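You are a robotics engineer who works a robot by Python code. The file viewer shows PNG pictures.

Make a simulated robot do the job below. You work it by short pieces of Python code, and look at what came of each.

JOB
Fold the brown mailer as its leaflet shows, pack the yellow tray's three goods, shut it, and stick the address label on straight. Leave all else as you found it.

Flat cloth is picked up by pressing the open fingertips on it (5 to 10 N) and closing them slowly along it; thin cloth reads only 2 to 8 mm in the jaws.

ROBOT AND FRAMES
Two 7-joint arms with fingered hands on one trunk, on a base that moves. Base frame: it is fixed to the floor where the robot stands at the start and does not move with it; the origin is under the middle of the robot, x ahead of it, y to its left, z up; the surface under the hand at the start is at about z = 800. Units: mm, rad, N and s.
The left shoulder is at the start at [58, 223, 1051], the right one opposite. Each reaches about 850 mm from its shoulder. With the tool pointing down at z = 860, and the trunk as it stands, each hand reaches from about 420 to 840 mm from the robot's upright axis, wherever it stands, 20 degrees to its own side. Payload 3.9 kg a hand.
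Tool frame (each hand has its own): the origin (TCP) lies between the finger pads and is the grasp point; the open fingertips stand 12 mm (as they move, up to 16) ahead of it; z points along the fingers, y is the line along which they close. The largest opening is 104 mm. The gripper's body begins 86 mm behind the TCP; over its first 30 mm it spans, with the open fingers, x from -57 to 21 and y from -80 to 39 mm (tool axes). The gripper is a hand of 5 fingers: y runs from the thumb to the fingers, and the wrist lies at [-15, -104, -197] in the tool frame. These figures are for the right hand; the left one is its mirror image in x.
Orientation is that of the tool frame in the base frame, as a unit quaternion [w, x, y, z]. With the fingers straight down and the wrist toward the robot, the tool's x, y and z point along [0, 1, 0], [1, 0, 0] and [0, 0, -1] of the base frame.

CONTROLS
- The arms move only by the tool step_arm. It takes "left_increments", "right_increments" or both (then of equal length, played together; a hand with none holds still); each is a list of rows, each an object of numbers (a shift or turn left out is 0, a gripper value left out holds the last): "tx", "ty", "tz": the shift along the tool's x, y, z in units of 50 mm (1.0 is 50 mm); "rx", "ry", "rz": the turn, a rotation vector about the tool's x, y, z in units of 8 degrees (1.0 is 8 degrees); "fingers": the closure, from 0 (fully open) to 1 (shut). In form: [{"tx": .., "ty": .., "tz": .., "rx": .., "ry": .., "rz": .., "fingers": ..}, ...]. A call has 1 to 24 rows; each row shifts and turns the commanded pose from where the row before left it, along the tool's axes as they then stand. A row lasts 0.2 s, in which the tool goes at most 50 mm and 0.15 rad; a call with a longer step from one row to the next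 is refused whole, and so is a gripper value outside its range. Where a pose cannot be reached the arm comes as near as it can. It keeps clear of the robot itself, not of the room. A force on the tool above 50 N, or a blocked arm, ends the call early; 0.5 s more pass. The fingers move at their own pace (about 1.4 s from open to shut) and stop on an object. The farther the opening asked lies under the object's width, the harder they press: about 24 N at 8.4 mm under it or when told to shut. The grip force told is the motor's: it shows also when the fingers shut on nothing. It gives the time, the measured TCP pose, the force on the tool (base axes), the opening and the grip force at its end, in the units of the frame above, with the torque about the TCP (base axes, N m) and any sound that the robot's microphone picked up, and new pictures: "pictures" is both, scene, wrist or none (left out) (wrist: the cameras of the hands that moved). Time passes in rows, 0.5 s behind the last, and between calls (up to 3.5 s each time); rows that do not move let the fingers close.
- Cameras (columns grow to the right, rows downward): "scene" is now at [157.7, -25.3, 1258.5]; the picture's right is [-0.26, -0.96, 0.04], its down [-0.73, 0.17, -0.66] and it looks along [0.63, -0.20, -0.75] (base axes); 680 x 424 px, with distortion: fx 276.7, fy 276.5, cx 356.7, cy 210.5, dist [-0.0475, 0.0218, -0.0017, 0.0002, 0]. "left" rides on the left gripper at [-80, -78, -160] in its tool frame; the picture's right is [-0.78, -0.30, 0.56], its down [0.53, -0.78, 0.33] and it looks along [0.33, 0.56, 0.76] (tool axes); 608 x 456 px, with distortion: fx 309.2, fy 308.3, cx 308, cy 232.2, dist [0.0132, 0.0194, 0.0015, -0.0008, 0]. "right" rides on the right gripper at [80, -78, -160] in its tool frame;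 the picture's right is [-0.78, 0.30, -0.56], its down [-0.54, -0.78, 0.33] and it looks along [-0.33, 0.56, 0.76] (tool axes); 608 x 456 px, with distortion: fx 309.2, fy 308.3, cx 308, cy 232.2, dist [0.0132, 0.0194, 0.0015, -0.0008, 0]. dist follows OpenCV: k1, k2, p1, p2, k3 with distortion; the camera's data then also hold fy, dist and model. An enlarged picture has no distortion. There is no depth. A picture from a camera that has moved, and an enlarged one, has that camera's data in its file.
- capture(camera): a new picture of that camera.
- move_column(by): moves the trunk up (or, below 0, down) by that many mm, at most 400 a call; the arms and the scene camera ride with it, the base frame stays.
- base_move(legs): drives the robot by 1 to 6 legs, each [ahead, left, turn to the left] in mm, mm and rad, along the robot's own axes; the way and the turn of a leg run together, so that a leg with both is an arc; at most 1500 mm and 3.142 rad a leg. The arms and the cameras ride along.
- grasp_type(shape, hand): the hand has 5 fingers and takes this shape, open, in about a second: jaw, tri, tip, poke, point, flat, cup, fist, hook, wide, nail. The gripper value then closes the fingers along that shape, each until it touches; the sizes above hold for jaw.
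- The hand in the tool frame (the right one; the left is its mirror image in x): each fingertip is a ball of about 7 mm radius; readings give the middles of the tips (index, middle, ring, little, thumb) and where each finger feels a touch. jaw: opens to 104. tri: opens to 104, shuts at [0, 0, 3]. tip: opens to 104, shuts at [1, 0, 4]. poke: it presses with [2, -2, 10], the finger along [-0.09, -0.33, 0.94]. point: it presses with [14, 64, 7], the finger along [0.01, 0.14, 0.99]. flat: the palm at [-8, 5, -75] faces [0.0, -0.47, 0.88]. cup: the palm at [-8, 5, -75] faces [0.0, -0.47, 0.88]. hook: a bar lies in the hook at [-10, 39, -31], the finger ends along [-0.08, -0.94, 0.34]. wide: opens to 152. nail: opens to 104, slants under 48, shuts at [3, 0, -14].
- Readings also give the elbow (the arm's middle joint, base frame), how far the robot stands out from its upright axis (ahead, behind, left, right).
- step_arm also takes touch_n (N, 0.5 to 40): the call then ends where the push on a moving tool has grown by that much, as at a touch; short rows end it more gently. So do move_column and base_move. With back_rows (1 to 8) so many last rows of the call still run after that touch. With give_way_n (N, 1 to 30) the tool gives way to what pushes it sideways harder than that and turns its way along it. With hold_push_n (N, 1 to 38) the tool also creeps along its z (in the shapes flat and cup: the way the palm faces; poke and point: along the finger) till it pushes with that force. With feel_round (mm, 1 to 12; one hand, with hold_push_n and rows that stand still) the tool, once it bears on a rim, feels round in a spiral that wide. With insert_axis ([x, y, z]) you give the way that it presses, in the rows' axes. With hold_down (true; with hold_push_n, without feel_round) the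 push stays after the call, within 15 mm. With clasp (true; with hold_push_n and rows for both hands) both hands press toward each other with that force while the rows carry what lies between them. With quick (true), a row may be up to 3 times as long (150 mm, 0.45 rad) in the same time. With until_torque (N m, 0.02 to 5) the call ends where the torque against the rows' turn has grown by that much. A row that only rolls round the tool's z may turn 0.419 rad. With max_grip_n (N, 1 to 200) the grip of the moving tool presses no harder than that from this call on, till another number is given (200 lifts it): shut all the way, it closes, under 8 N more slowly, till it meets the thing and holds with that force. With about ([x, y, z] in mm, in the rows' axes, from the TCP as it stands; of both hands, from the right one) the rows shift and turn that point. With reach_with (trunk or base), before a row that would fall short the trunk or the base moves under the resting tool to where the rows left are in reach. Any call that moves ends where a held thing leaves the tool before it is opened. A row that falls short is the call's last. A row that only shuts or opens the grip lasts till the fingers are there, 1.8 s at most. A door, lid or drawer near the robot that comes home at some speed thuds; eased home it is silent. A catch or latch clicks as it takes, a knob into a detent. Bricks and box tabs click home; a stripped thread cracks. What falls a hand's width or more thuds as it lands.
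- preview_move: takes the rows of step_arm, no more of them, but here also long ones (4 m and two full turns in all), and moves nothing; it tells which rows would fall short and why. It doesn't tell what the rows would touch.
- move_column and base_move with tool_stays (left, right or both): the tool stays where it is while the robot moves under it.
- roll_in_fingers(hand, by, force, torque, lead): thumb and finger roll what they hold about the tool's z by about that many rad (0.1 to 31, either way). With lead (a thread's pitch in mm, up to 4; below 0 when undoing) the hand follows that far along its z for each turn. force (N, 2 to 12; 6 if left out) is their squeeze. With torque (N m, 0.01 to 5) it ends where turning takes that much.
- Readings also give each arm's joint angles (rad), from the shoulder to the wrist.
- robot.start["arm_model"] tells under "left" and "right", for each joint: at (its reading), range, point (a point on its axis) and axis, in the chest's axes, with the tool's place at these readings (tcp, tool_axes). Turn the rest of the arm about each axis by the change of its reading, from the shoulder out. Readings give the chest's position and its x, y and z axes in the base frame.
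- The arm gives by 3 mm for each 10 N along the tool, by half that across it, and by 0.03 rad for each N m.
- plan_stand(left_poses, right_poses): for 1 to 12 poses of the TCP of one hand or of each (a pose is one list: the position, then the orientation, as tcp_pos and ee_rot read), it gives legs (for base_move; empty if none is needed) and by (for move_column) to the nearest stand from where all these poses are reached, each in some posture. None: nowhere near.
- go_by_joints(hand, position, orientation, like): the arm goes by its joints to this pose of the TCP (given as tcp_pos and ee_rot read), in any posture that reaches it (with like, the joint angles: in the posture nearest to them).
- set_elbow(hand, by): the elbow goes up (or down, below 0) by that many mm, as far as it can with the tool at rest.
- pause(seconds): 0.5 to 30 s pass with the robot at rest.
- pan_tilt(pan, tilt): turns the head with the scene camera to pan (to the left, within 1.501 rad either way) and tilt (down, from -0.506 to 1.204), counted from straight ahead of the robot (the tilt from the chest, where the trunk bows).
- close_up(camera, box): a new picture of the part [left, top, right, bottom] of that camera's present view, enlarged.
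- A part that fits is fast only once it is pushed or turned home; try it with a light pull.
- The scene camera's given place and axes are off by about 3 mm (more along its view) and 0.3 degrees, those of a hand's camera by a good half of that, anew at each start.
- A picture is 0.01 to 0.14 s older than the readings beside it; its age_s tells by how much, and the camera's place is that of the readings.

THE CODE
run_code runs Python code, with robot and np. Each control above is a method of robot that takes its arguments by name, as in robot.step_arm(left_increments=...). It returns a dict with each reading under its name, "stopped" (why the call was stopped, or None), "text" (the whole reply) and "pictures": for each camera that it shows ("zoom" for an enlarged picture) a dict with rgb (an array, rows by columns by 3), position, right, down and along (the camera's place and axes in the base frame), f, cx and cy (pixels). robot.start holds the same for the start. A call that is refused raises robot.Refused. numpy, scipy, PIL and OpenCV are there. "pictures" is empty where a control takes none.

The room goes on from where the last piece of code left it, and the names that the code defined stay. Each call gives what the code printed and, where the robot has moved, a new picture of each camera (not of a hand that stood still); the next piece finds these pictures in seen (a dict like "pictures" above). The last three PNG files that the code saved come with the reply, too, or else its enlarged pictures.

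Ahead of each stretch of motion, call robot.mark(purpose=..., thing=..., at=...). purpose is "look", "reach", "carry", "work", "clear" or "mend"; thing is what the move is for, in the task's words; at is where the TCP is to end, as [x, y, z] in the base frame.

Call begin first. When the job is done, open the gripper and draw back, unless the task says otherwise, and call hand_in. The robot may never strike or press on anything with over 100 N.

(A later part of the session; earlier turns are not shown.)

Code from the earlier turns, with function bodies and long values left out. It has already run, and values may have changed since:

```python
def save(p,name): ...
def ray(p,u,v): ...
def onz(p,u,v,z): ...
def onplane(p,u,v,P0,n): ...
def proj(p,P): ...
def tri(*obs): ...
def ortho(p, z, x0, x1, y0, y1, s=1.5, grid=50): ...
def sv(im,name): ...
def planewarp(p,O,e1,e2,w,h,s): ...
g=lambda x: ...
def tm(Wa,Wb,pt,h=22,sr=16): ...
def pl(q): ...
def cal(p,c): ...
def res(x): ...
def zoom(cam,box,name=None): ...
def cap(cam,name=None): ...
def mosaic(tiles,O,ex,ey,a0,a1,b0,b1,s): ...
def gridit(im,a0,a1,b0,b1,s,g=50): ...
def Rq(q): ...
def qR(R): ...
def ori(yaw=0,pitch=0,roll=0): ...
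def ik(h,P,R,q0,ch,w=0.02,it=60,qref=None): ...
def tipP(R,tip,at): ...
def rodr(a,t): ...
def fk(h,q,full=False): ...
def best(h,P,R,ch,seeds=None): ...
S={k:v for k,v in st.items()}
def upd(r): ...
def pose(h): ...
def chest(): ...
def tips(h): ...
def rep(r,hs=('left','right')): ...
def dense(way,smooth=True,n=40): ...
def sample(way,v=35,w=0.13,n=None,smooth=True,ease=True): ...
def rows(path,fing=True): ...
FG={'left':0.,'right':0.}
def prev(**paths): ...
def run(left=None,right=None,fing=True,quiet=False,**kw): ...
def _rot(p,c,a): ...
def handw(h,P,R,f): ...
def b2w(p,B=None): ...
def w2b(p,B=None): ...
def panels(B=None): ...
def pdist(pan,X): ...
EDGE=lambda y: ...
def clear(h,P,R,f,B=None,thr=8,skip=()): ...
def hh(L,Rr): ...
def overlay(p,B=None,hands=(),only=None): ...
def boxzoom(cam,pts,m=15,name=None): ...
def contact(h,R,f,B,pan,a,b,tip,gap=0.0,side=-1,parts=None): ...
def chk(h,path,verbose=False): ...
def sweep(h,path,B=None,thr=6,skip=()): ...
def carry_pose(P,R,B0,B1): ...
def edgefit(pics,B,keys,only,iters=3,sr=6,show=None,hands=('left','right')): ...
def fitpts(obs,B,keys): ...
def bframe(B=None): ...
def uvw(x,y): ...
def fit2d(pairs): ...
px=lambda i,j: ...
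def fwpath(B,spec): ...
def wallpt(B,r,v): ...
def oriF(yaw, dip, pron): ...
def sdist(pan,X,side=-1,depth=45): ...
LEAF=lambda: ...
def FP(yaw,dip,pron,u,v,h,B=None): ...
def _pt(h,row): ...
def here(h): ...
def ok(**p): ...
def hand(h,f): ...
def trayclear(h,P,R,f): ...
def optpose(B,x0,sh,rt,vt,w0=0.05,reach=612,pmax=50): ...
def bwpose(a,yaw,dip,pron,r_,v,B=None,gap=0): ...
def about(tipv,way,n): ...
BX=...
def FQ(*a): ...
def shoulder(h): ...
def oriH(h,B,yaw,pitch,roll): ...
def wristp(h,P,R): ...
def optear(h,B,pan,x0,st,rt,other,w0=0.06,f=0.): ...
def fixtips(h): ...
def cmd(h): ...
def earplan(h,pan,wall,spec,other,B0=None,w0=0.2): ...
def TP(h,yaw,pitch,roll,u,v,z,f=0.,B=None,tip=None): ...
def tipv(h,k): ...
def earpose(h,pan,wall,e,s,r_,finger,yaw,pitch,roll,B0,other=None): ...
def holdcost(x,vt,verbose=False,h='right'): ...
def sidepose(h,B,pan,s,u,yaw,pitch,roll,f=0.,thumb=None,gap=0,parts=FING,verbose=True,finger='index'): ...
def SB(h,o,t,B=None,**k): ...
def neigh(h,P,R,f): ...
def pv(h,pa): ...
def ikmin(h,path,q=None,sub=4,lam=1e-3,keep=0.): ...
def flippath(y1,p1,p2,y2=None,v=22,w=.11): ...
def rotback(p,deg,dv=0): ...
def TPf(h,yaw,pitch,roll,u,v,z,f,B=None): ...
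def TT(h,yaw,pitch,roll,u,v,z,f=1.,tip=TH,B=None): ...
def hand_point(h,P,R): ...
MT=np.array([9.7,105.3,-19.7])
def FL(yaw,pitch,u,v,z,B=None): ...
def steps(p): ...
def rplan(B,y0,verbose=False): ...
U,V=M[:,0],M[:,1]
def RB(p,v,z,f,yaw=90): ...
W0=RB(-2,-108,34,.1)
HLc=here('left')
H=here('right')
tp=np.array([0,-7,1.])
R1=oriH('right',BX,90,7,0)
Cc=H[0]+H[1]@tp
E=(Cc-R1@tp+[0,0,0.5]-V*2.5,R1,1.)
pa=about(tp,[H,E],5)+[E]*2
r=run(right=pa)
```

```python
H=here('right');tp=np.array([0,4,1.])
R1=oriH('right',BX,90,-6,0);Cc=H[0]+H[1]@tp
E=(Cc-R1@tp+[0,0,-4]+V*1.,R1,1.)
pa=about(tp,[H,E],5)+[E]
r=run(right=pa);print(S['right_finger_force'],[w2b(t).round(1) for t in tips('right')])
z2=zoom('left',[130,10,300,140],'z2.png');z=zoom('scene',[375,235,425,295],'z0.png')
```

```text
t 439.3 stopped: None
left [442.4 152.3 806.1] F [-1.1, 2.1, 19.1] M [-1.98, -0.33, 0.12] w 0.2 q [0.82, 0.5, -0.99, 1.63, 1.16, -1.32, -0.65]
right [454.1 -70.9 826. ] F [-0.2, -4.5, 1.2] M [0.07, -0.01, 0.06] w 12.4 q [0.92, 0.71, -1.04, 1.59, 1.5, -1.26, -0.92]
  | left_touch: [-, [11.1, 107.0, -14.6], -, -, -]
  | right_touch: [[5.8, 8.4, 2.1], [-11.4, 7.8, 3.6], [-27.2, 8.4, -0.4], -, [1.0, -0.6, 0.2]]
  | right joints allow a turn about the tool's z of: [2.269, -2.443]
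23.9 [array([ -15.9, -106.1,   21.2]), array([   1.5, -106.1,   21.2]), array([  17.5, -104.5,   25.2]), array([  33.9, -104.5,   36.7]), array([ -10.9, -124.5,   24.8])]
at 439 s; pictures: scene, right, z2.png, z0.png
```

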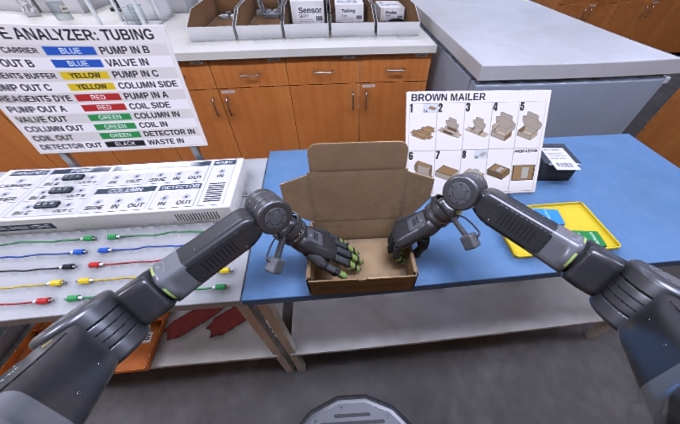

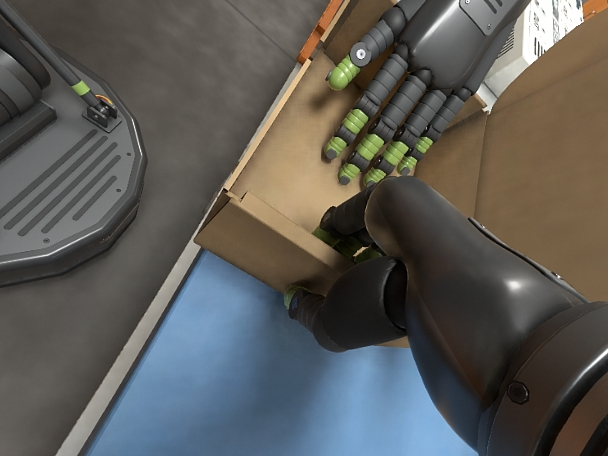

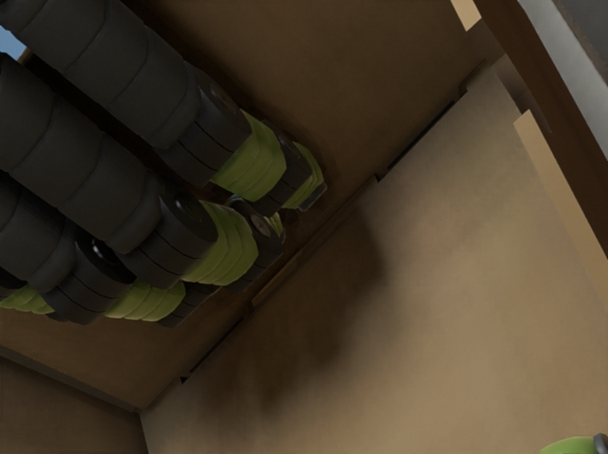

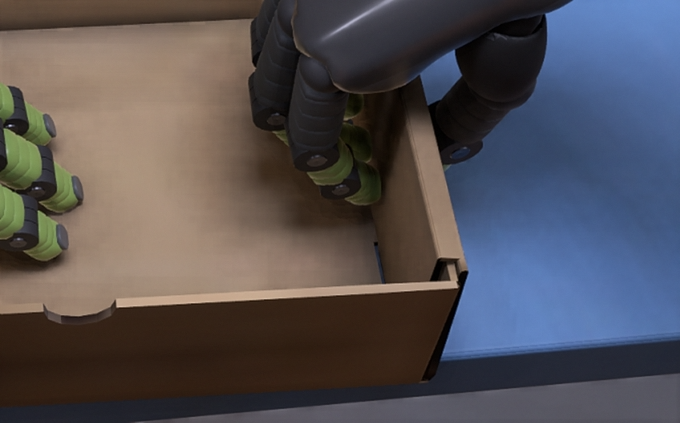

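```python
H=here('right')
E1=RB(-5,-118,25,.9);E=RB(-3,-115.5,27,.83)
robot.mark(purpose='clear',thing='right side wall of the brown mailer',at=b2w([-11,-170,130]).round().tolist())
r=run(right=[H,E1,E,E,E]);print(S['right_finger_force'],[w2b(t).round(1) for t in tips('right')])
z2=zoom('left',[130,10,300,140],'z2.png');z=zoom('scene',[375,235,425,295],'z0.png')
```

```text
t 441.1 stopped: None
left [443.3 153.9 804.6] F [0.7, 0.3, 17.5] M [-1.86, -0.36, 0.11] w 0.2 q [0.82, 0.49, -0.99, 1.63, 1.16, -1.32, -0.65]
right [453.3 -68.8 828.5] F [-0.2, -1.7, 0.8] M [-0.01, -0.02, 0.02] w 15.4 q [0.89, 0.72, -1.02, 1.59, 1.53, -1.24, -0.94]
  | left_mean force: [0.79, 0.81, 17.49]
  | left_touch: [-, [11.0, 106.9, -16.0], -, -, -]
  | right_mean force: [-0.57, -1.95, -0.26]
  | right_touch: [[6.7, 6.6, 2.3], -, -, -, [1.2, -4.0, 0.8]]
  | right joints allow a turn about the tool's z of: [2.269, -2.443]
  | heard: click, click
0.1 [array([ -16.3, -104.9,   23.8]), array([   0.4, -101.7,   23.1]), array([  17.6, -102.5,   28. ]), array([ 32. , -99.9,  40.6]), array([ -11.4, -127.5,   26.8])]
at 441 s; pictures: scene, right, z2.png, z0.png
```

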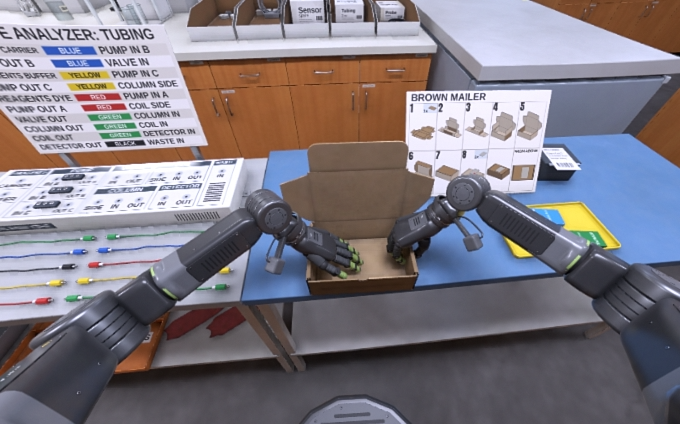

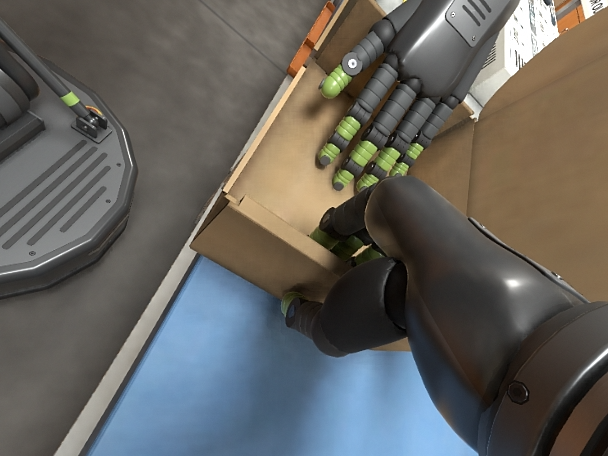

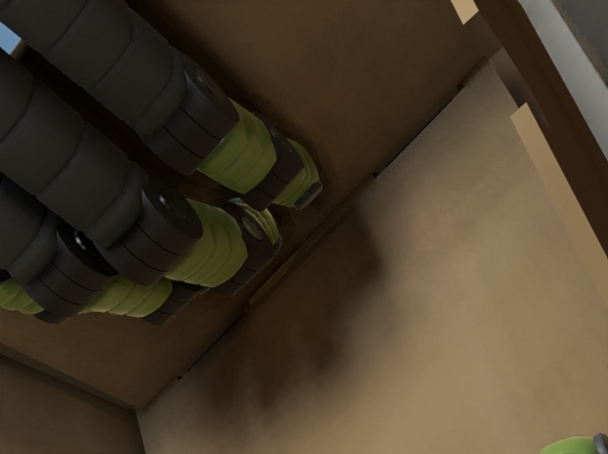

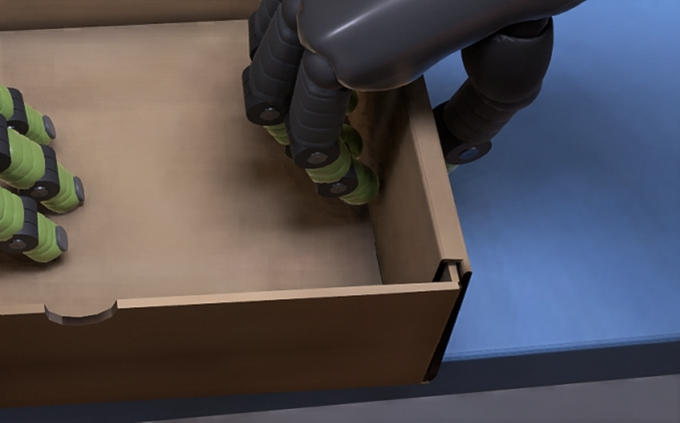

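```python
BX.update(orr=90,sr=90,ir=90,efr=90,ebr=90)
H=here('right');HLc=here('left');HLc=(HLc[0],HLc[1],0)
T0=(np.array([490,-470,935.]),ori(-5,5,0),.2)
RW=[(H[0],H[1],.6),(b2w([-11,-117,70]),oriH('right',BX,88,0,0),.6),(b2w([-15,-135,112]),oriH('right',BX,80,2,0),.55),(np.array([450,-270,945.]),ori(40,5,0),.35),T0]
pr=[H,RW[0]]+sample(RW,v=38,w=.125)[1:];n=len(pr)-1;print(n,steps(pr))
LW=[HLc,FL(85,-17,0,2,30),FL(85,-14,-5,40,95),FL(80,-8,-15,140,125),FL(75,-5,-25,185,130)]
pl_=[HLc]*5+about(MT,LW,n-6)[1:];pl_+=[pl_[-1]]*(n+1-len(pl_));print(len(pl_),steps(pl_))
sweep('right',pr[2:],BX,thr=10);sweep('left',[(a[0],a[1],-1) for a in pl_[6:]],BX,thr=12);print(neigh('left',pl_[-1][0],pl_[-1][1],-1))
if ok(left=pl_,right=pr):
    robot.mark(purpose='reach',thing='goods in the yellow tray',at=T0[0].round().tolist())
    r=upd(robot.step_arm(left_increments=rows(pl_,False),right_increments=rows(pr)));FG['right']=T0[2];rep(r)
    zs=zoom('scene',[485,190,635,270],'zs.png');zr=cap('right','zr.png');zb=zoom('scene',[280,135,440,305],'zb.png')
```

```text
17 (36, 0.12)
18 (27, 0.054)
right near {}
left near {}
(147, 'little')
t 445.6 stopped: None
left [398.2 332.7 921.9] F [0.0, 0.4, 0.2] M [0.01, 0.0, 0.03] w 0.2 q [0.68, 1.05, -0.61, 1.95, 1.56, -1.37, -0.64]
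right [ 487.8 -470.5  934.8] F [-0.2, -0.3, 0.1] M [-0.03, -0.03, 0.01] w 84.3 q [0.64, 1.47, -0.72, 1.54, 1.36, -0.74, 0.19]
  | left joints allow a turn about the tool's z of: [2.793, -2.967]
  | right joints allow a turn about the tool's z of: [2.967, -1.571]
at 446 s; pictures: scene, right, left, zs.png, zr.png, zb.png
```

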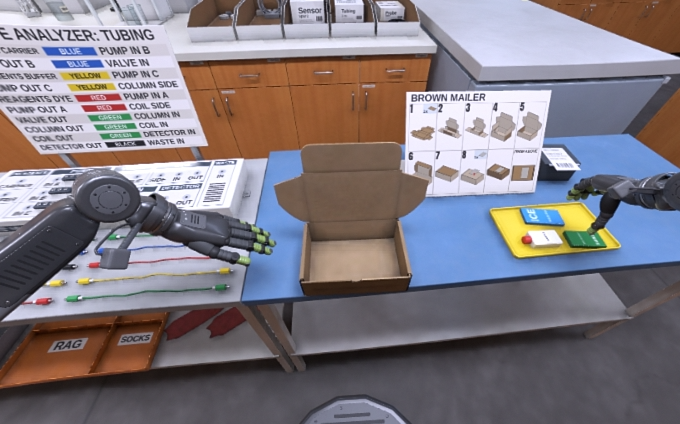

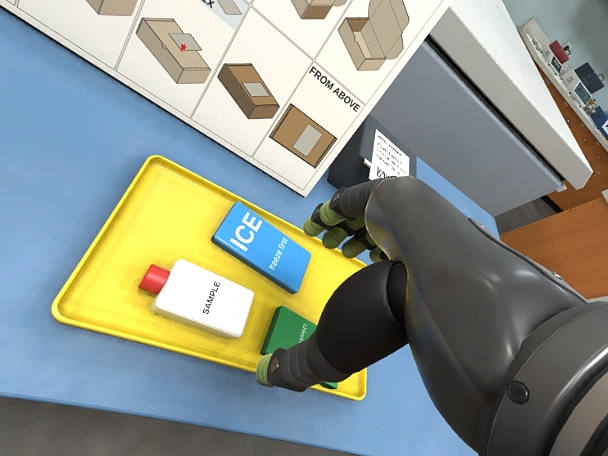

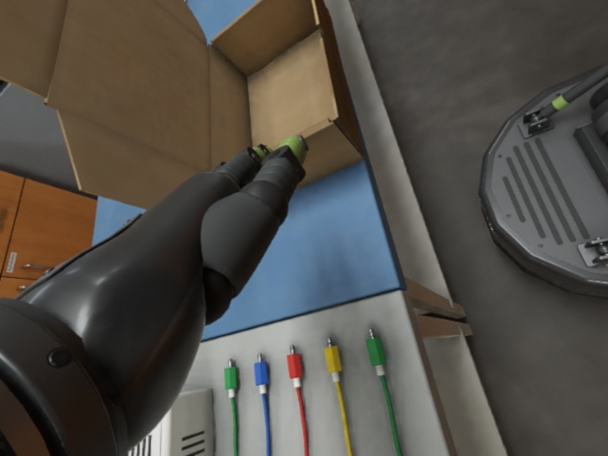

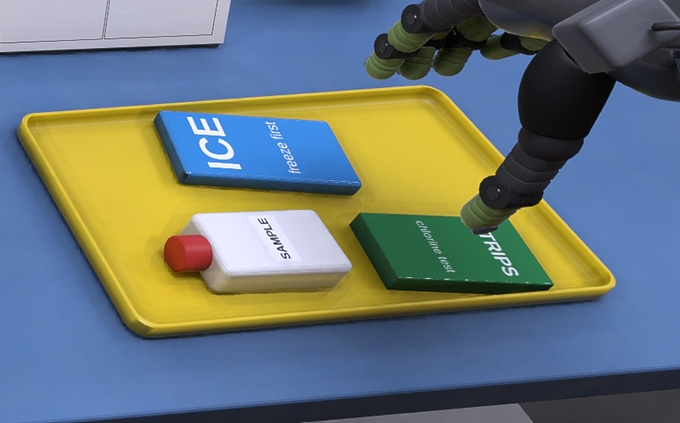

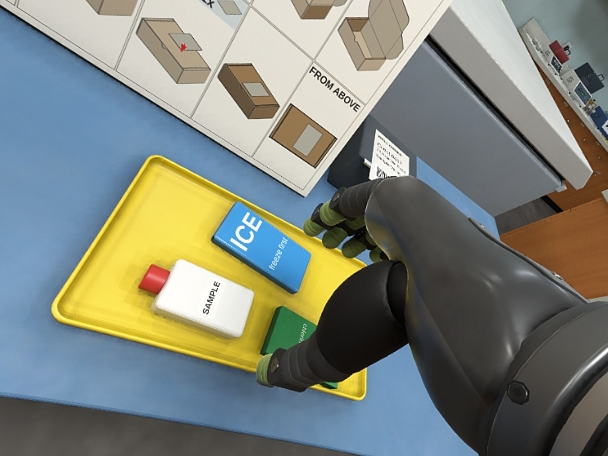

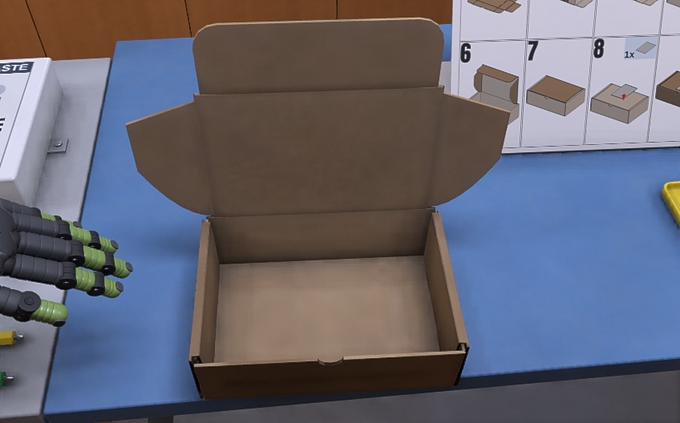

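```python
zr=zoom('right',[125,190,355,395],'zr.png');zl=zoom('right',[320,115,425,195],'zl.png');zd=zoom('scene',[530,138,592,188],'zd.png')
```

```text
at 446 s; pictures: zr.png, zl.png, zd.png
```

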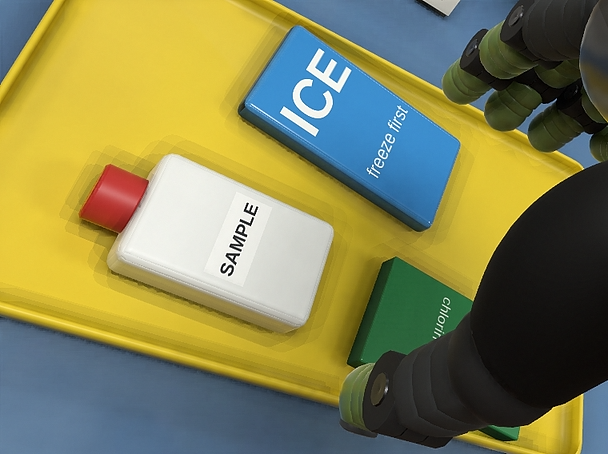

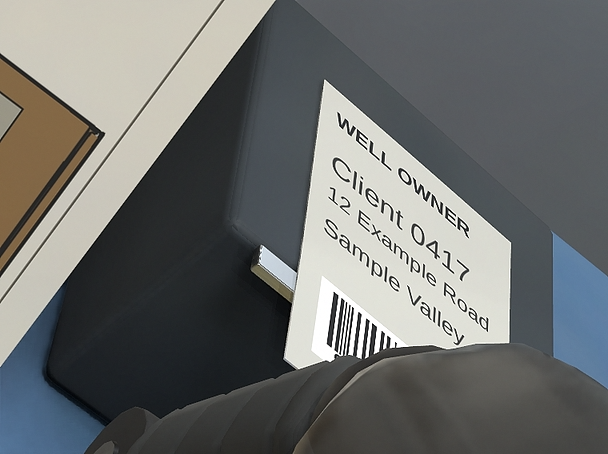

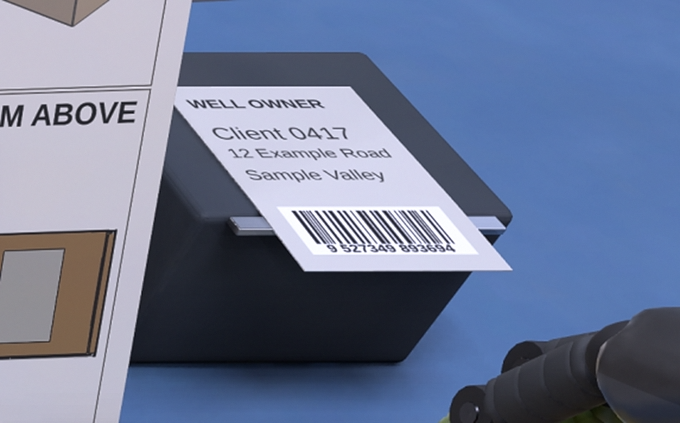

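```python
def T_(a,b): t=tri(a,b);return t[0],t[1]
P={}
for k,a,b in[('blue far-left',(160,111),(297,25)),('blue near-left',(186,175),(245,101)),('blue near-right',(361,182),(429,223)),('blue far-right',(327,121),(461,140)),('blue nl bottom',(182,184),(238,111)),
 ('white near-left',(222,271),(116,254)),('white near-right',(351,266),(307,320)),('white far-right',(316,211),(335,227)),('white far-left',(192,214),(167,153)),
 ('green far-left',(360,213),(397,256)),('green fl bottom',(349,224),(383,263)),('green near-right',(553,284),(520,430))]:
    X,e=T_((zs,*a),(zr,*b));P[k]=X;print(k,X.round(1),round(e,1))
for k,a,b in[('lab far-left',(176,86),(324,80)),('lab far-right',(351,86),(511,242)),('lab near-left',(305,271),(285,359)),('bar left',(231,218),(262,245))]:
    X,e=T_((zd,*a),(zl,*b));P[k]=X;print(k,X.round(1),round(e,1))
print('green nl',onz(zs,397,279,P['green far-left'][2]).round(1),'lab nr',onz(zd,513,270,P['lab near-left'][2]).round(1),'cap',onz(zr,100,192,P['white far-left'][2]-5).round(1))
obs=[(zb,'lid',150,107.5,0,195,94),(zb,'lid',150,-107.5,0,443,87),(zb,'dl',63,-121,0,126,125),(zb,'dr',63,121,0,511,109),(zb,'back',73,115.5,0,208,218),(zb,'back',73,-115.5,0,436,207),(zb,'front',72.5,-115.5,0,195,365),(zb,'front',72.5,115.5,0,465,353),(zb,'front',0,-115.5,-1.3,205,400),(zb,'front',0,115.5,-1.3,455,386)]
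B7=fitpts(obs,dict(BX),['x','y','th','front','back','lid']);BX.update(B7);O,M=bframe(BX);U,V=M[:,0],M[:,1]
sv(overlay(zb,BX),'zb.png')
```

```text
blue far-left [ 618.4 -436.5  813.8] 0.8
blue near-left [ 565.6 -428.9  812.3] 0.4
blue near-right [ 548.8 -531.2  818.5] 0.4
blue far-right [ 602.4 -540.2  817.1] 0.0
blue nl bottom [ 564.  -429.1  805. ] 0.2
white near-left [ 482.7 -407.4  821.7] 1.8
white near-right [ 483.7 -484.3  822.4] 0.2
white far-right [ 522.8 -482.9  825.7] 0.2
white far-left [ 523.8 -407.6  824.2] 1.1
green far-left [ 528.2 -520.9  814.1] 0.2
green fl bottom [ 527.  -519.4  804.1] 0.7
green near-right [ 476.  -612.2  806.8] 0.8
lab far-left [ 816.  -570.3  881.5] 2.4
lab far-right [ 824.5 -650.5  874.7] 1.1
lab near-left [ 715.4 -571.3  872.8] 0.6
bar left [ 746.6 -560.4  873.1] 0.6
green nl [ 479.  -514.3  814.1] lab nr [ 713.3 -648.6  872.8] cap [ 500.3 -393.7  819.2]
{'x': np.float64(461.8), 'y': np.float64(60.8), 'th': np.float64(0.4), 'front': np.float64(85.7), 'back': np.float64(86.6), 'lid': np.float64(-0.3)} res mm [-0.8  0.4  1.6 -1.   0.1 -0.8 -0.2  1.  -1.3 -0.7 -0.4  0.7 -0.5  0.7  1.3 -1.   0.9 -0.2 -0.9  0.4]
at 446 s; pictures: zb.png
```

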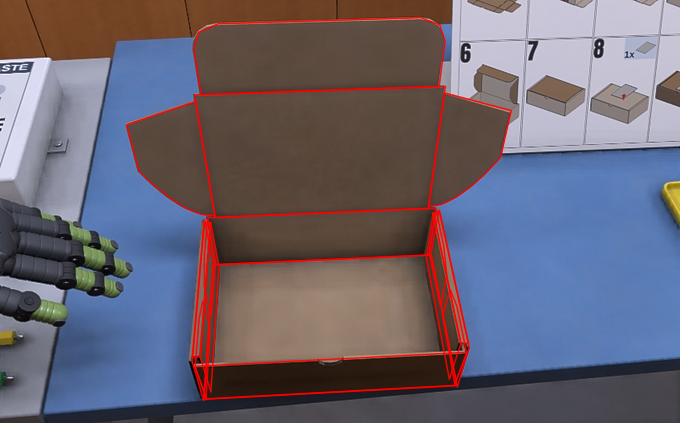

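```python
zg=zoom('scene',[555,222,628,258],'zg.png');zh=zoom('right',[245,295,380,410],'zh.png')
for k,a,b in[('rim near-left corner',(zs,141,324),(seen['right'] if False else cap('right'),56,312))]:
    print(k,tri(a,b))
```

```text
rim near-left corner (array([ 458.7, -353.5,  807.6]), np.float64(1.1474614287603795))
at 446 s; pictures: zg.png, zh.png
```

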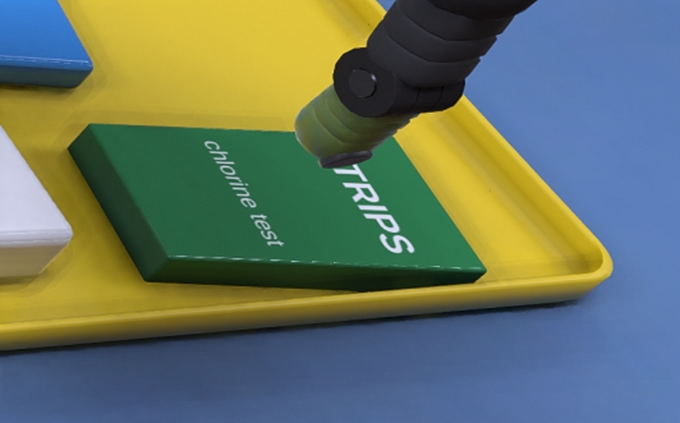

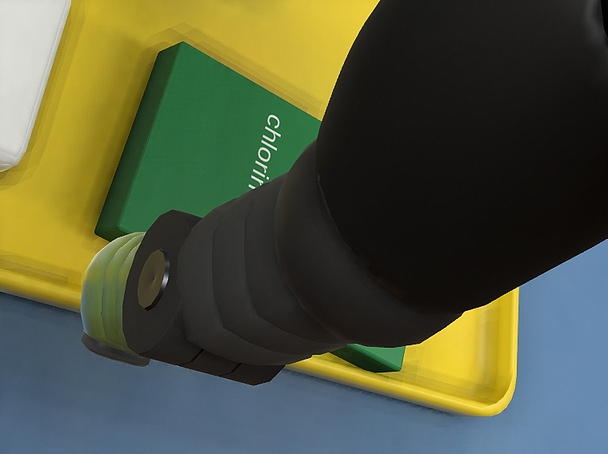

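```python
for k,a,b in[('g far-left top',(90,125),(183,42)),('g far-left bot',(68,150),(157,52)),('g near-left bot',(147,281),(94,232)),('g near-right top',(487,270),(401,371)),('rim corner',(604,275),(503,402))]:
    X,e=T_((zg,*a),(zh,*b));print(k,X.round(1),round(e,1))
for z_ in(813,815):
    print(z_,'near-left top',onz(zg,169,256,z_).round(1),'near-right',onz(zg,487,270,z_).round(1),'far-left',onz(zg,90,125,z_).round(1),onz(zh,183,42,z_).round(1),onz(zh,401,371,z_).round(1))
for z_ in(807,809,811): print(z_,'rim top',[onz(zg,*uv,z_).round(1) for uv in[(0,326),(300,300),(570,281)]],[onz(zh,*uv,z_).round(1) for uv in[(0,281),(80,303),(340,375),(470,405)]])
```

```text
g far-left top [ 527.3 -520.2  814.6] 0.3
g far-left bot [ 526.5 -519.   803.8] 0.1
g near-left bot [ 478.3 -514.6  804. ] 0.1
g near-right top [ 469.4 -602.9  816.1] 0.2
rim corner [ 473.6 -650.   804.2] 0.2
813 near-left top [ 480.8 -517.1  813. ] near-right [ 471.4 -606.3  813. ] far-left [ 528.9 -521.8  813. ] [ 527.8 -521.2  813. ] [ 470.  -605.7  813. ]
815 near-left top [ 479.4 -515.   815. ] near-right [ 470.2 -604.   815. ] far-left [ 527.4 -519.8  815. ] [ 526.9 -520.2  815. ] [ 469.5 -604.   815. ]
807 rim top [array([ 463.4, -460.2,  807. ]), array([ 467.8, -551.9,  807. ]), array([ 470.4, -634.9,  807. ])] [array([ 460.6, -494. ,  807. ]), array([ 461.7, -514.5,  807. ]), array([ 465.5, -590.9,  807. ]), array([ 469.3, -635.7,  807. ])]
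809 rim top [array([ 462.2, -458.3,  809. ]), array([ 466.6, -549.8,  809. ]), array([ 469.1, -632.5,  809. ])] [array([ 460.2, -493.2,  809. ]), array([ 461.3, -513.6,  809. ]), array([ 465.1, -589.4,  809. ]), array([ 468.8, -633.8,  809. ])]
811 rim top [array([ 461. , -456.5,  811. ]), array([ 465.3, -547.7,  811. ]), array([ 467.8, -630.1,  811. ])] [array([ 459.8, -492.4,  811. ]), array([ 460.9, -512.6,  811. ]), array([ 464.7, -587.9,  811. ]), array([ 468.3, -632. ,  811. ])]
at 446 s; pictures: none, as the robot has not moved
```

```python
H=here('right')
G=(np.array([505.5,-444,818.]),ori(0.5,0,0),.46)
pa=sample([H,(G[0]+[0,-3,55],G[1],.44),G],v=28,w=.1);print(len(pa))
for v_,f in[(-32,.46),(43,.38)]:
    p=(b2w([5,v_,17]),oriH('right',BX,90,0,0),f);print(clear('right',*p,BX,thr=15))
if ok(right=pa):
    robot.mark(purpose='reach',thing='white sample bottle',at=G[0].round().tolist())
    r=run(right=pa,max_grip_n=12)
    zr=zoom('right',[200,180,420,400],'zr.png');zs=zoom('scene',[505,205,595,265],'zs.png')
```

```text
7
{'floor': (3.5, 'middle'), 'table': (6.0, 'middle')}
{'floor': (3.6, 'middle'), 'ebl': (7.9, 'middle'), 'ol': (10.4, 'middle'), 'sl': (12.7, 'middle'), 'il': (3.9, 'middle'), 'table': (6.1, 'middle')}
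t 448.1 stopped: None
left [398.5 332.7 921.8] F [-0.2, 0.0, -0.2] M [-0.01, 0.03, -0.01] w 0.2 q [0.68, 1.05, -0.6, 1.95, 1.56, -1.37, -0.64]
right [ 505.4 -443.8  819.9] F [0.1, -0.4, 0.0] M [-0.02, 0.03, -0.01] w 56.8 q [0.64, 1.23, -0.82, 1.34, 1.32, -0.7, 0.02]
  | right joints allow a turn about the tool's z of: [2.618, -1.047]
at 448 s; pictures: scene, right, zr.png, zs.png
```

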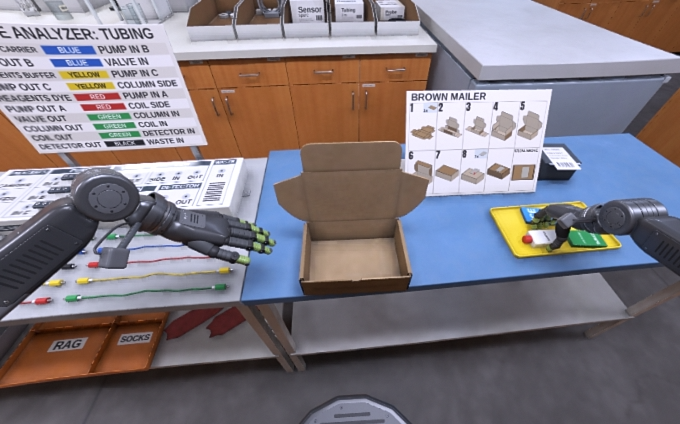

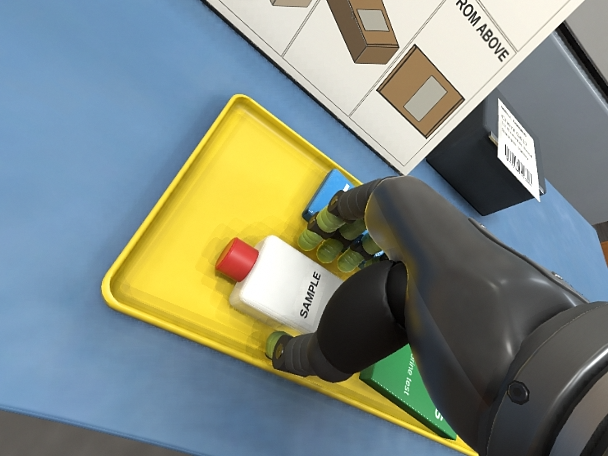

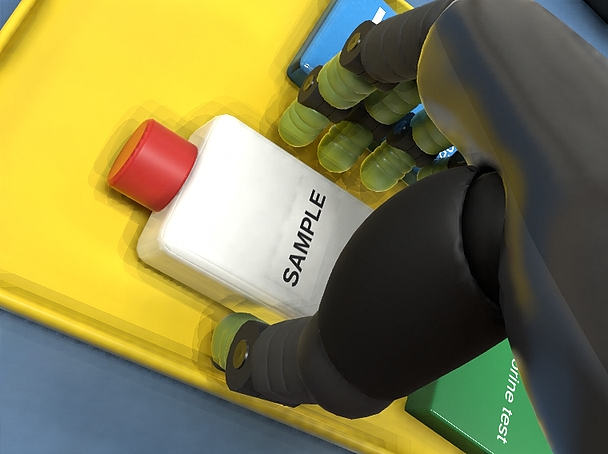

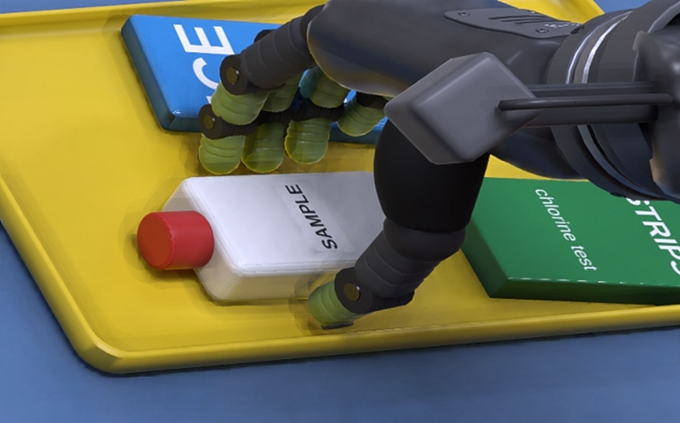

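```python
H=here('right');Gc=(H[0]+[-2,0,-1.5],H[1],1.)
robot.mark(purpose='carry',thing='white sample bottle',at=b2w([5,-45,17]).round().tolist())
r=run(right=[H,Gc,Gc]);print(S['right_finger_force'],S['right_fingertips'])
R9=oriH('right',BX,90,0,0)
def carry_way(G,v,z,u=5):
    return [G,(G[0]+[-3,6,50],G[1],1.),(np.array([465,-330,915.]),ori(22,0,0),1.),(np.array([440,-150,925.]),ori(65,0,0),1.),(b2w([u-8,v-10,112]),R9,1.),(b2w([u,v,75]),R9,1.),(b2w([u,v,z]),R9,1.)]
pa=sample(carry_way(Gc,-45,24),v=38,w=.125);print(len(pa),steps(pa));sweep('right',[(p[0],p[1],.5) for p in pa[2:]],BX,thr=15)
if 35<S['right_grip_width']<52 and ok(right=pa):
    r=run(right=pa)
    zs=zoom('scene',[290,200,430,305],'zs.png')
```

```text
t 449.2 stopped: None
left [398.5 332.7 921.8] F [0.1, -0.2, 0.1] M [0.05, -0.02, 0.02] w 0.2 q [0.68, 1.05, -0.6, 1.95, 1.56, -1.37, -0.64]
right [ 503.5 -443.5  817.1] F [0.7, -0.5, 0.3] M [0.02, 0.03, -0.02] w 43.2 q [0.63, 1.24, -0.82, 1.34, 1.32, -0.69, 0.03]
  | right_touch: [[5.8, 22.1, 4.2], -, [-27.5, 19.8, 0.8], -, [-0.3, -25.2, 3.1]]
  | right joints allow a turn about the tool's z of: [2.618, -1.047]
11.7 [[6.0, 27.4, 4.0], [-11.2, 28.3, 2.8], [-28.2, 25.5, 0.4], [-42.9, 24.7, -12.0], [0.8, -31.7, 3.3]]
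20 (37, 0.122)
right near {'ebr': (14.3, 'thumb', 17), 'sr': (10.8, 'thumb', 16), 'ir': (10.1, 'thumb', 16), 'floor': (10.5, 'middle', 17), 'table': (13.0, 'middle', 17)}
t 454.1 stopped: None
left [397.8 333.9 920.1] F [0.4, 0.2, 0.9] M [-0.04, 0.02, 0.01] w 0.2 q [0.68, 1.05, -0.6, 1.95, 1.56, -1.37, -0.64]
right [468.   15.8 822.8] F [0.2, 0.1, -0.1] M [-0.01, -0.02, -0.01] w 39.6 q [0.92, 0.52, -1.04, 1.5, 1.45, -1.2, -0.86]
  | right_touch: [[6.2, 22.8, 4.1], [-11.3, 22.2, 2.3], [-28.5, 20.9, 0.6], [-42.2, 20.0, -10.4], [-0.4, -23.2, 2.9]]
  | right joints allow a turn about the tool's z of: [2.269, -2.269]
at 454 s; pictures: scene, right, zs.png
```

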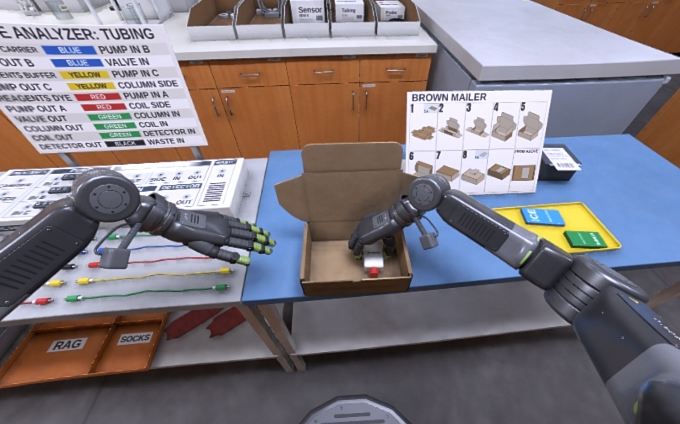

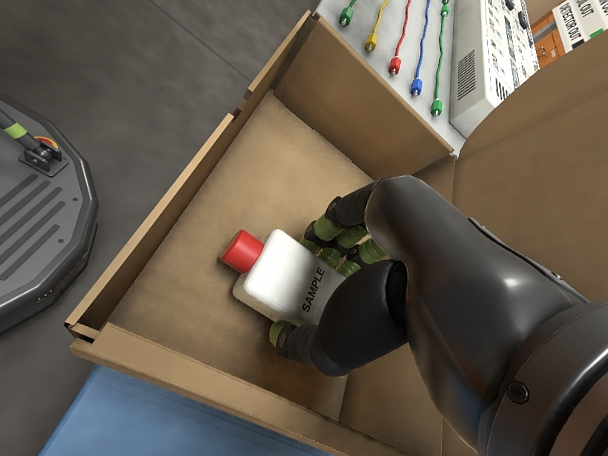

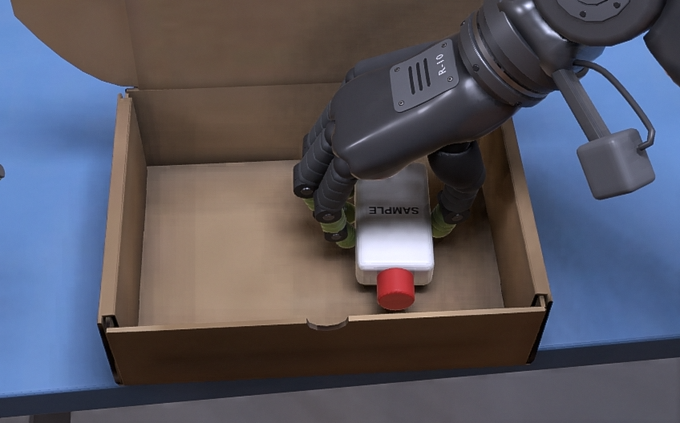

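```python
H=here('right');E=(b2w([6,-45,14.5]),R9,1.)
r=run(right=sample([H,E],n=3,ease=False),touch_n=3)
H=here('right');print(w2b(H[0]))
GB=(np.array([583.7,-482,815.5]),ori(-8.9,0,0),.34)
def back_way(H,G,f0):
    p=w2b(H[0])
    return [(H[0],H[1],f0),(b2w([p[0],p[1],70]),R9,f0),(b2w([p[0]-6,p[1]-12,108]),R9,f0),(np.array([440,-150,920.]),ori(65,0,0),f0),(np.array([490,-330,905.]),ori(20,0,0),G[2]),(G[0]+[-4,4,45],G[1],G[2]),(G[0]+[0,0,6],G[1],G[2])]
pa=[H,(H[0],H[1],.44)]+sample(back_way(H,GB,.44),v=40,w=.13)[1:];print(len(pa),steps(pa));sweep('right',pa[2:],BX,thr=12)
if ok(right=pa):
    robot.mark(purpose='reach',thing='blue ice pack',at=GB[0].round().tolist())
    r=run(right=pa)
    zr=zoom('right',[200,170,420,400],'zr.png');zs=zoom('scene',[500,190,600,255],'zs.png')
```

```text
t 455.2 stopped: None
left [397.6 333.9 920.1] F [-0.2, 0.0, 0.2] M [0.03, 0.03, 0.03] w 0.2 q [0.68, 1.05, -0.6, 1.95, 1.56, -1.37, -0.64]
right [467.5  15.1 816.1] F [-0.1, -0.4, 1.6] M [-0.02, 0.02, 0.02] w 40.2 q [0.9, 0.52, -1.04, 1.49, 1.45, -1.19, -0.87]
  | right_touch: [[6.2, 23.2, 4.5], [-11.3, 22.7, 3.1], [-28.2, 20.7, 0.6], [-42.1, 20.2, -10.8], [0.2, -23.5, 2.7]]
  | right joints allow a turn about the tool's z of: [2.618, -2.269]
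[  5.9 -44.9  14.5]
22 (39, 0.125)
right near {'sr': (10.8, 'thumb', 0), 'ir': (9.0, 'thumb', 0), 'table': (10.2, 'middle', 19)}
t 460.6 stopped: None
left [397.8 333.1 920.9] F [0.0, 0.4, -1.0] M [0.0, 0.01, -0.01] w 0.2 q [0.68, 1.05, -0.6, 1.95, 1.56, -1.37, -0.64]
right [ 586.4 -483.8  824.5] F [-0.9, 0.9, 1.5] M [0.0, -0.06, -0.04] w 68.9 q [0.89, 0.94, -0.76, 0.86, 1.2, -0.81, -0.09]
  | right_touch: [[5.8, 41.9, 10.2], [-6.8, 42.7, 10.5], -, -, -]
  | right joints allow a turn about the tool's z of: [1.571, -0.349]
at 461 s; pictures: scene, right, zr.png, zs.png
```

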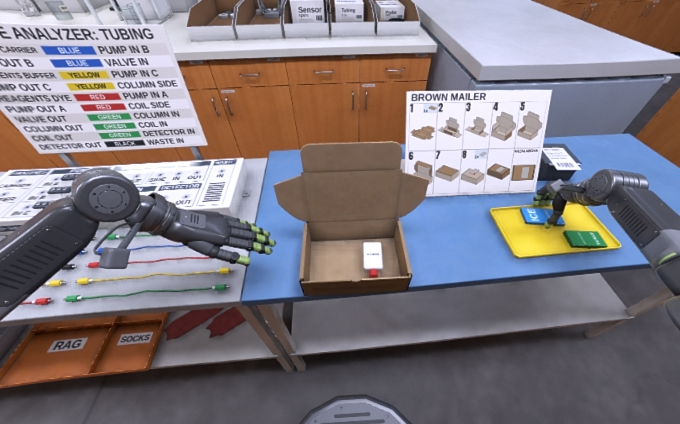

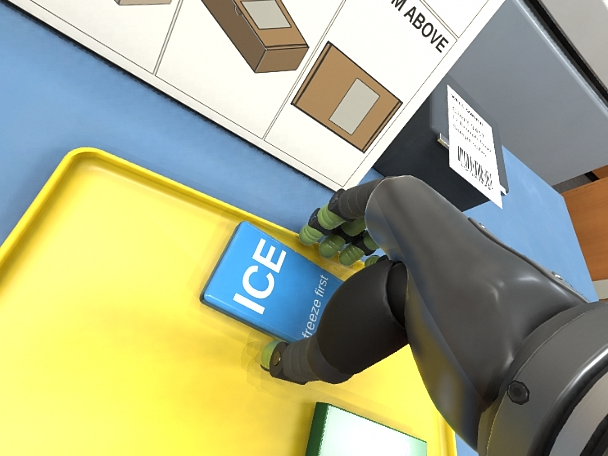

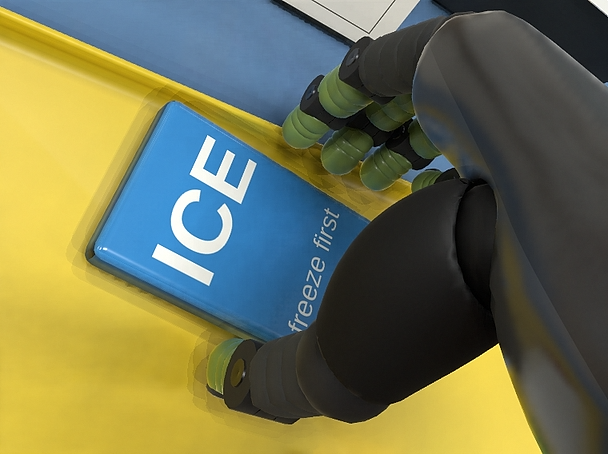

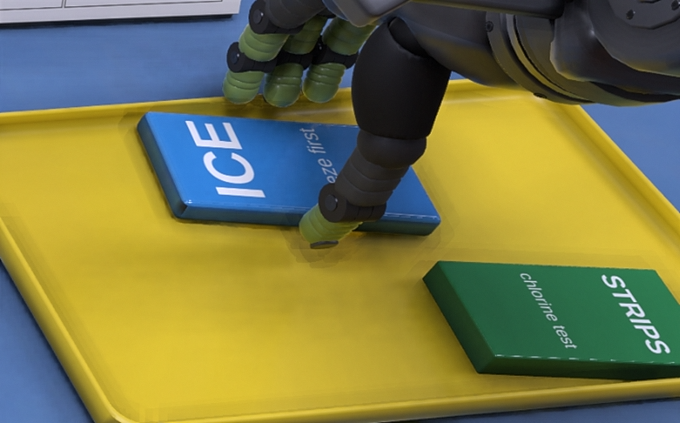

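```python
P_,R_=pose('right')[:2]
def tl(X): return (R_.T@(X-P_)).round(1)
for k,a,b in[('far-left',(151,112),(172,101)),('near-left',(181,201),(97,250)),('nl bottom',(175,215),(86,256))]:
    X,e=T_((zs,*a),(zr,*b));print(k,X.round(1),round(e,1),tl(X))
for z_ in(815,):
    print('far edge',[tl(onz(zr,*uv,z_)) for uv in[(176,101),(270,156),(368,220)]],'near edge',[tl(onz(zr,*uv,z_)) for uv in[(99,252),(180,295),(260,338)]])
for z_ in(811,813): print('rim',[tl(onz(zr,*uv,z_)) for uv in[(0,20),(180,92),(270,132)]])
print(S['right_fingertips'],here('right')[0])
```

```text
far-left [ 616.3 -435.8  817.6] 0.0 [52.1 22.   7.3]
near-left [ 566.9 -429.4  812.5] 1.3 [ 50.6 -27.8  12.2]
nl bottom [ 565.8 -429.1  805. ] 0.6 [ 50.7 -29.   19.8]
far edge [array([50.5, 24.3,  9.9]), array([13.2, 26.2,  9.6]), array([-32.3,  26. ,   9.4])] near edge [array([ 49.4, -29.6,   9.7]), array([ 23. , -29.8,   9.6]), array([ -5.8, -30.1,   9.4])]
rim [array([106. ,  17.5,  14.2]), array([50. , 30.6, 13.9]), array([15. , 37.2, 13.7])]
rim [array([105.7,  16.4,  12.2]), array([50.4, 29.3, 11.9]), array([15.8, 35.8, 11.7])]
[[5.6, 40.0, 4.4], [-10.6, 39.9, 4.0], [-26.8, 42.4, 0.7], [-41.4, 40.5, -12.5], [-0.1, -42.4, 3.6]] [ 583.8 -481.9  822. ]
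at 461 s; pictures: scene
```

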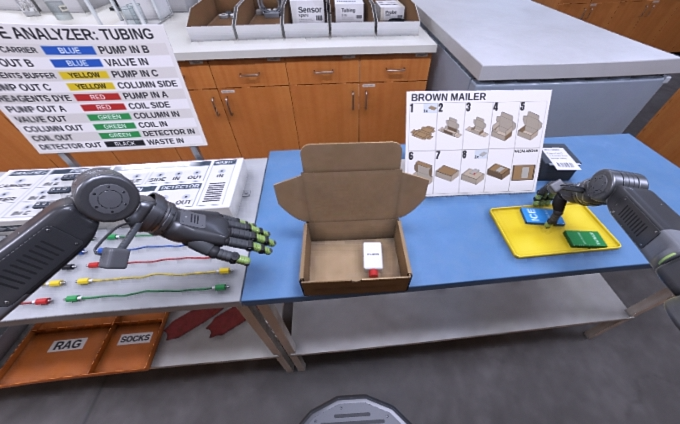

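```python
H=here('right');Y=H[1][:,1];Xt=H[1][:,0]
W1=(H[0]-Y*4-Xt*3+[0,0,-0.5],H[1],.38);W2=(H[0]-Y*8-Xt*4+[0,0,-4],H[1],.40);W3=(H[0]-Y*11-Xt*4+[0,0,-7.5],H[1],.41)
r=run(right=[H,W1,W2,W3,W3],touch_n=7);print(S['right_fingertips'])
if not r['stopped']:
    Gc=(W3[0],W3[1],1.)
    r=run(right=[W3,Gc,Gc]);print(S['right_finger_force'],S['right_fingertips'])
zr=zoom('right',[200,170,420,400],'zr.png');zs=zoom('scene',[500,190,600,255],'zs.png')
```

```text
t 462.0 stopped: stopped in row 4 (right hand): the force on the tool changed by as much as was asked; the commanded pose now lies on the row's line, as far along as the tool got
left [397.9 333.1 920.6] F [0.8, 0.6, 0.8] M [0.02, -0.01, -0.04] w 0.2 q [0.68, 1.05, -0.6, 1.95, 1.56, -1.37, -0.64]
right [ 578.9 -485.4  822.4] F [2.4, 0.6, 1.7] M [0.01, -0.11, 0.02] w 62.3 q [0.84, 0.97, -0.74, 0.91, 1.21, -0.79, -0.07]
  | right_touch: [[4.4, 40.3, 9.1], [-8.5, 40.4, 9.7], -, -, -]
  | right joints allow a turn about the tool's z of: [1.571, -0.524]
  | stopped in row 4 (right hand): the force on the tool changed by as much as was asked; the commanded pose now lies on the row's line, as far along as the tool got
[[5.8, 37.7, 4.0], [-10.4, 36.6, 4.6], [-26.7, 37.7, 1.0], [-42.0, 38.4, -10.9], [0.4, -40.7, 3.4]]
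at 462 s; pictures: scene, right, zr.png, zs.png
```

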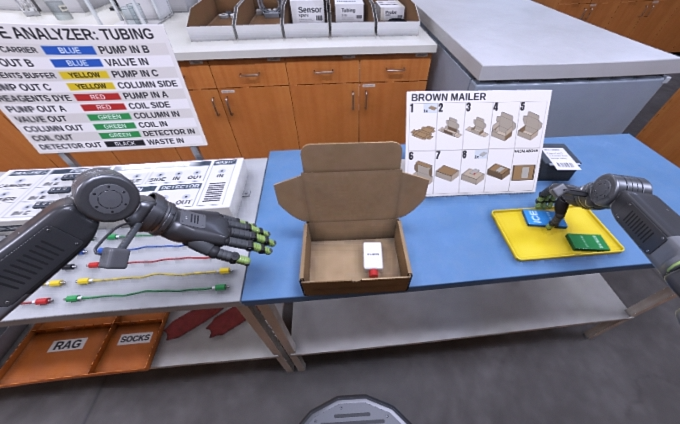

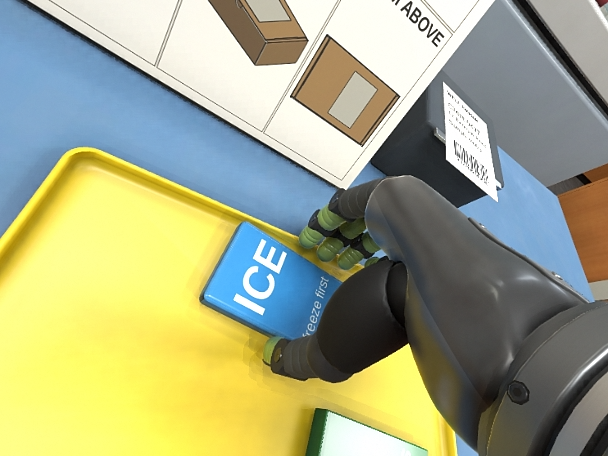

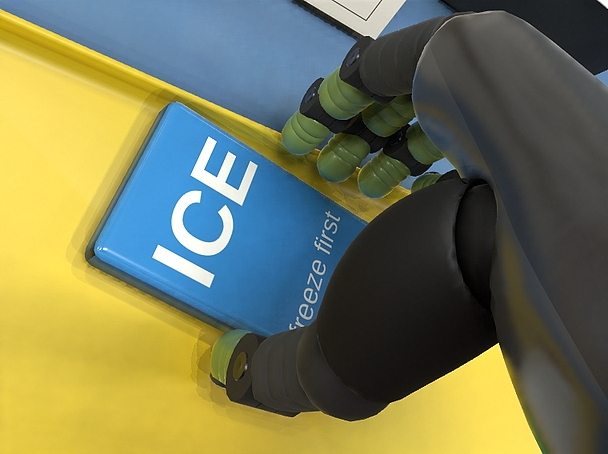

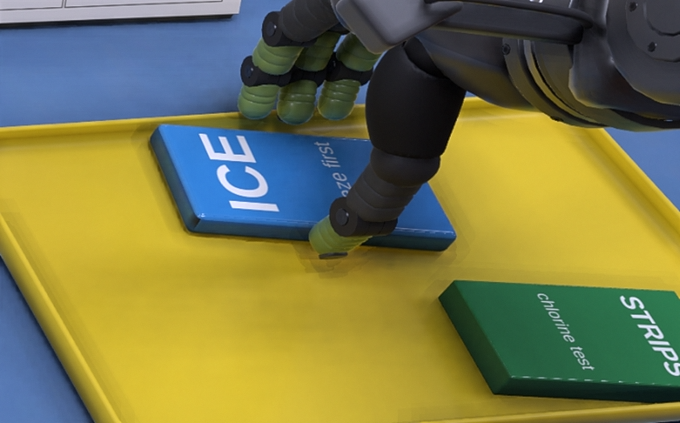

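```python
H=here('right');P_=pose('right')[0];print(H[0],P_,H[2]);f=.41
dz=P_[2]-H[0][2]
Wl=[(H[0]+[0,0,4]+Y*0,H[1],f),(H[0]-Y*4+[0,0,3.5],H[1],f),(H[0]-Y*8+[0,0,1.5],H[1],f),(H[0]-Y*13+[0,0,1],H[1],f),(H[0]-Y*14.5+[0,0,-3],H[1],f),(H[0]-Y*15+[0,0,-6],H[1],f)]
robot.mark(purpose='mend',thing='blue ice pack',at=Wl[-1][0].round().tolist())
r=run(right=[(H[0],H[1],f)]+Wl+[Wl[-1]],touch_n=6);print(S['right_fingertips'])
zr=zoom('right',[200,170,420,400],'zr.png');zs=zoom('scene',[500,190,600,255],'zs.png')
```

```text
[ 578.4 -484.3  821.9] [ 578.9 -485.4  822.4] 0.41
t 464.5 stopped: None
left [397.7 332.9 920.9] F [-0.1, -0.7, 0.1] M [0.0, -0.01, 0.04] w 0.2 q [0.68, 1.05, -0.6, 1.95, 1.56, -1.37, -0.64]
right [ 563.  -483.1  817.1] F [0.8, 0.2, 0.2] M [-0.02, 0.07, 0.01] w 62.2 q [0.78, 1.02, -0.74, 1.0, 1.2, -0.77, -0.01]
  | right_touch: [-, -, -, -, [2.6, -43.3, 12.7]]
  | right joints allow a turn about the tool's z of: [1.745, -0.524]
[[5.8, 37.7, 4.0], [-11.2, 38.2, 3.3], [-26.7, 37.7, 1.0], [-42.9, 39.5, -11.3], [-0.8, -38.7, 3.3]]
at 465 s; pictures: scene, right, zr.png, zs.png
```

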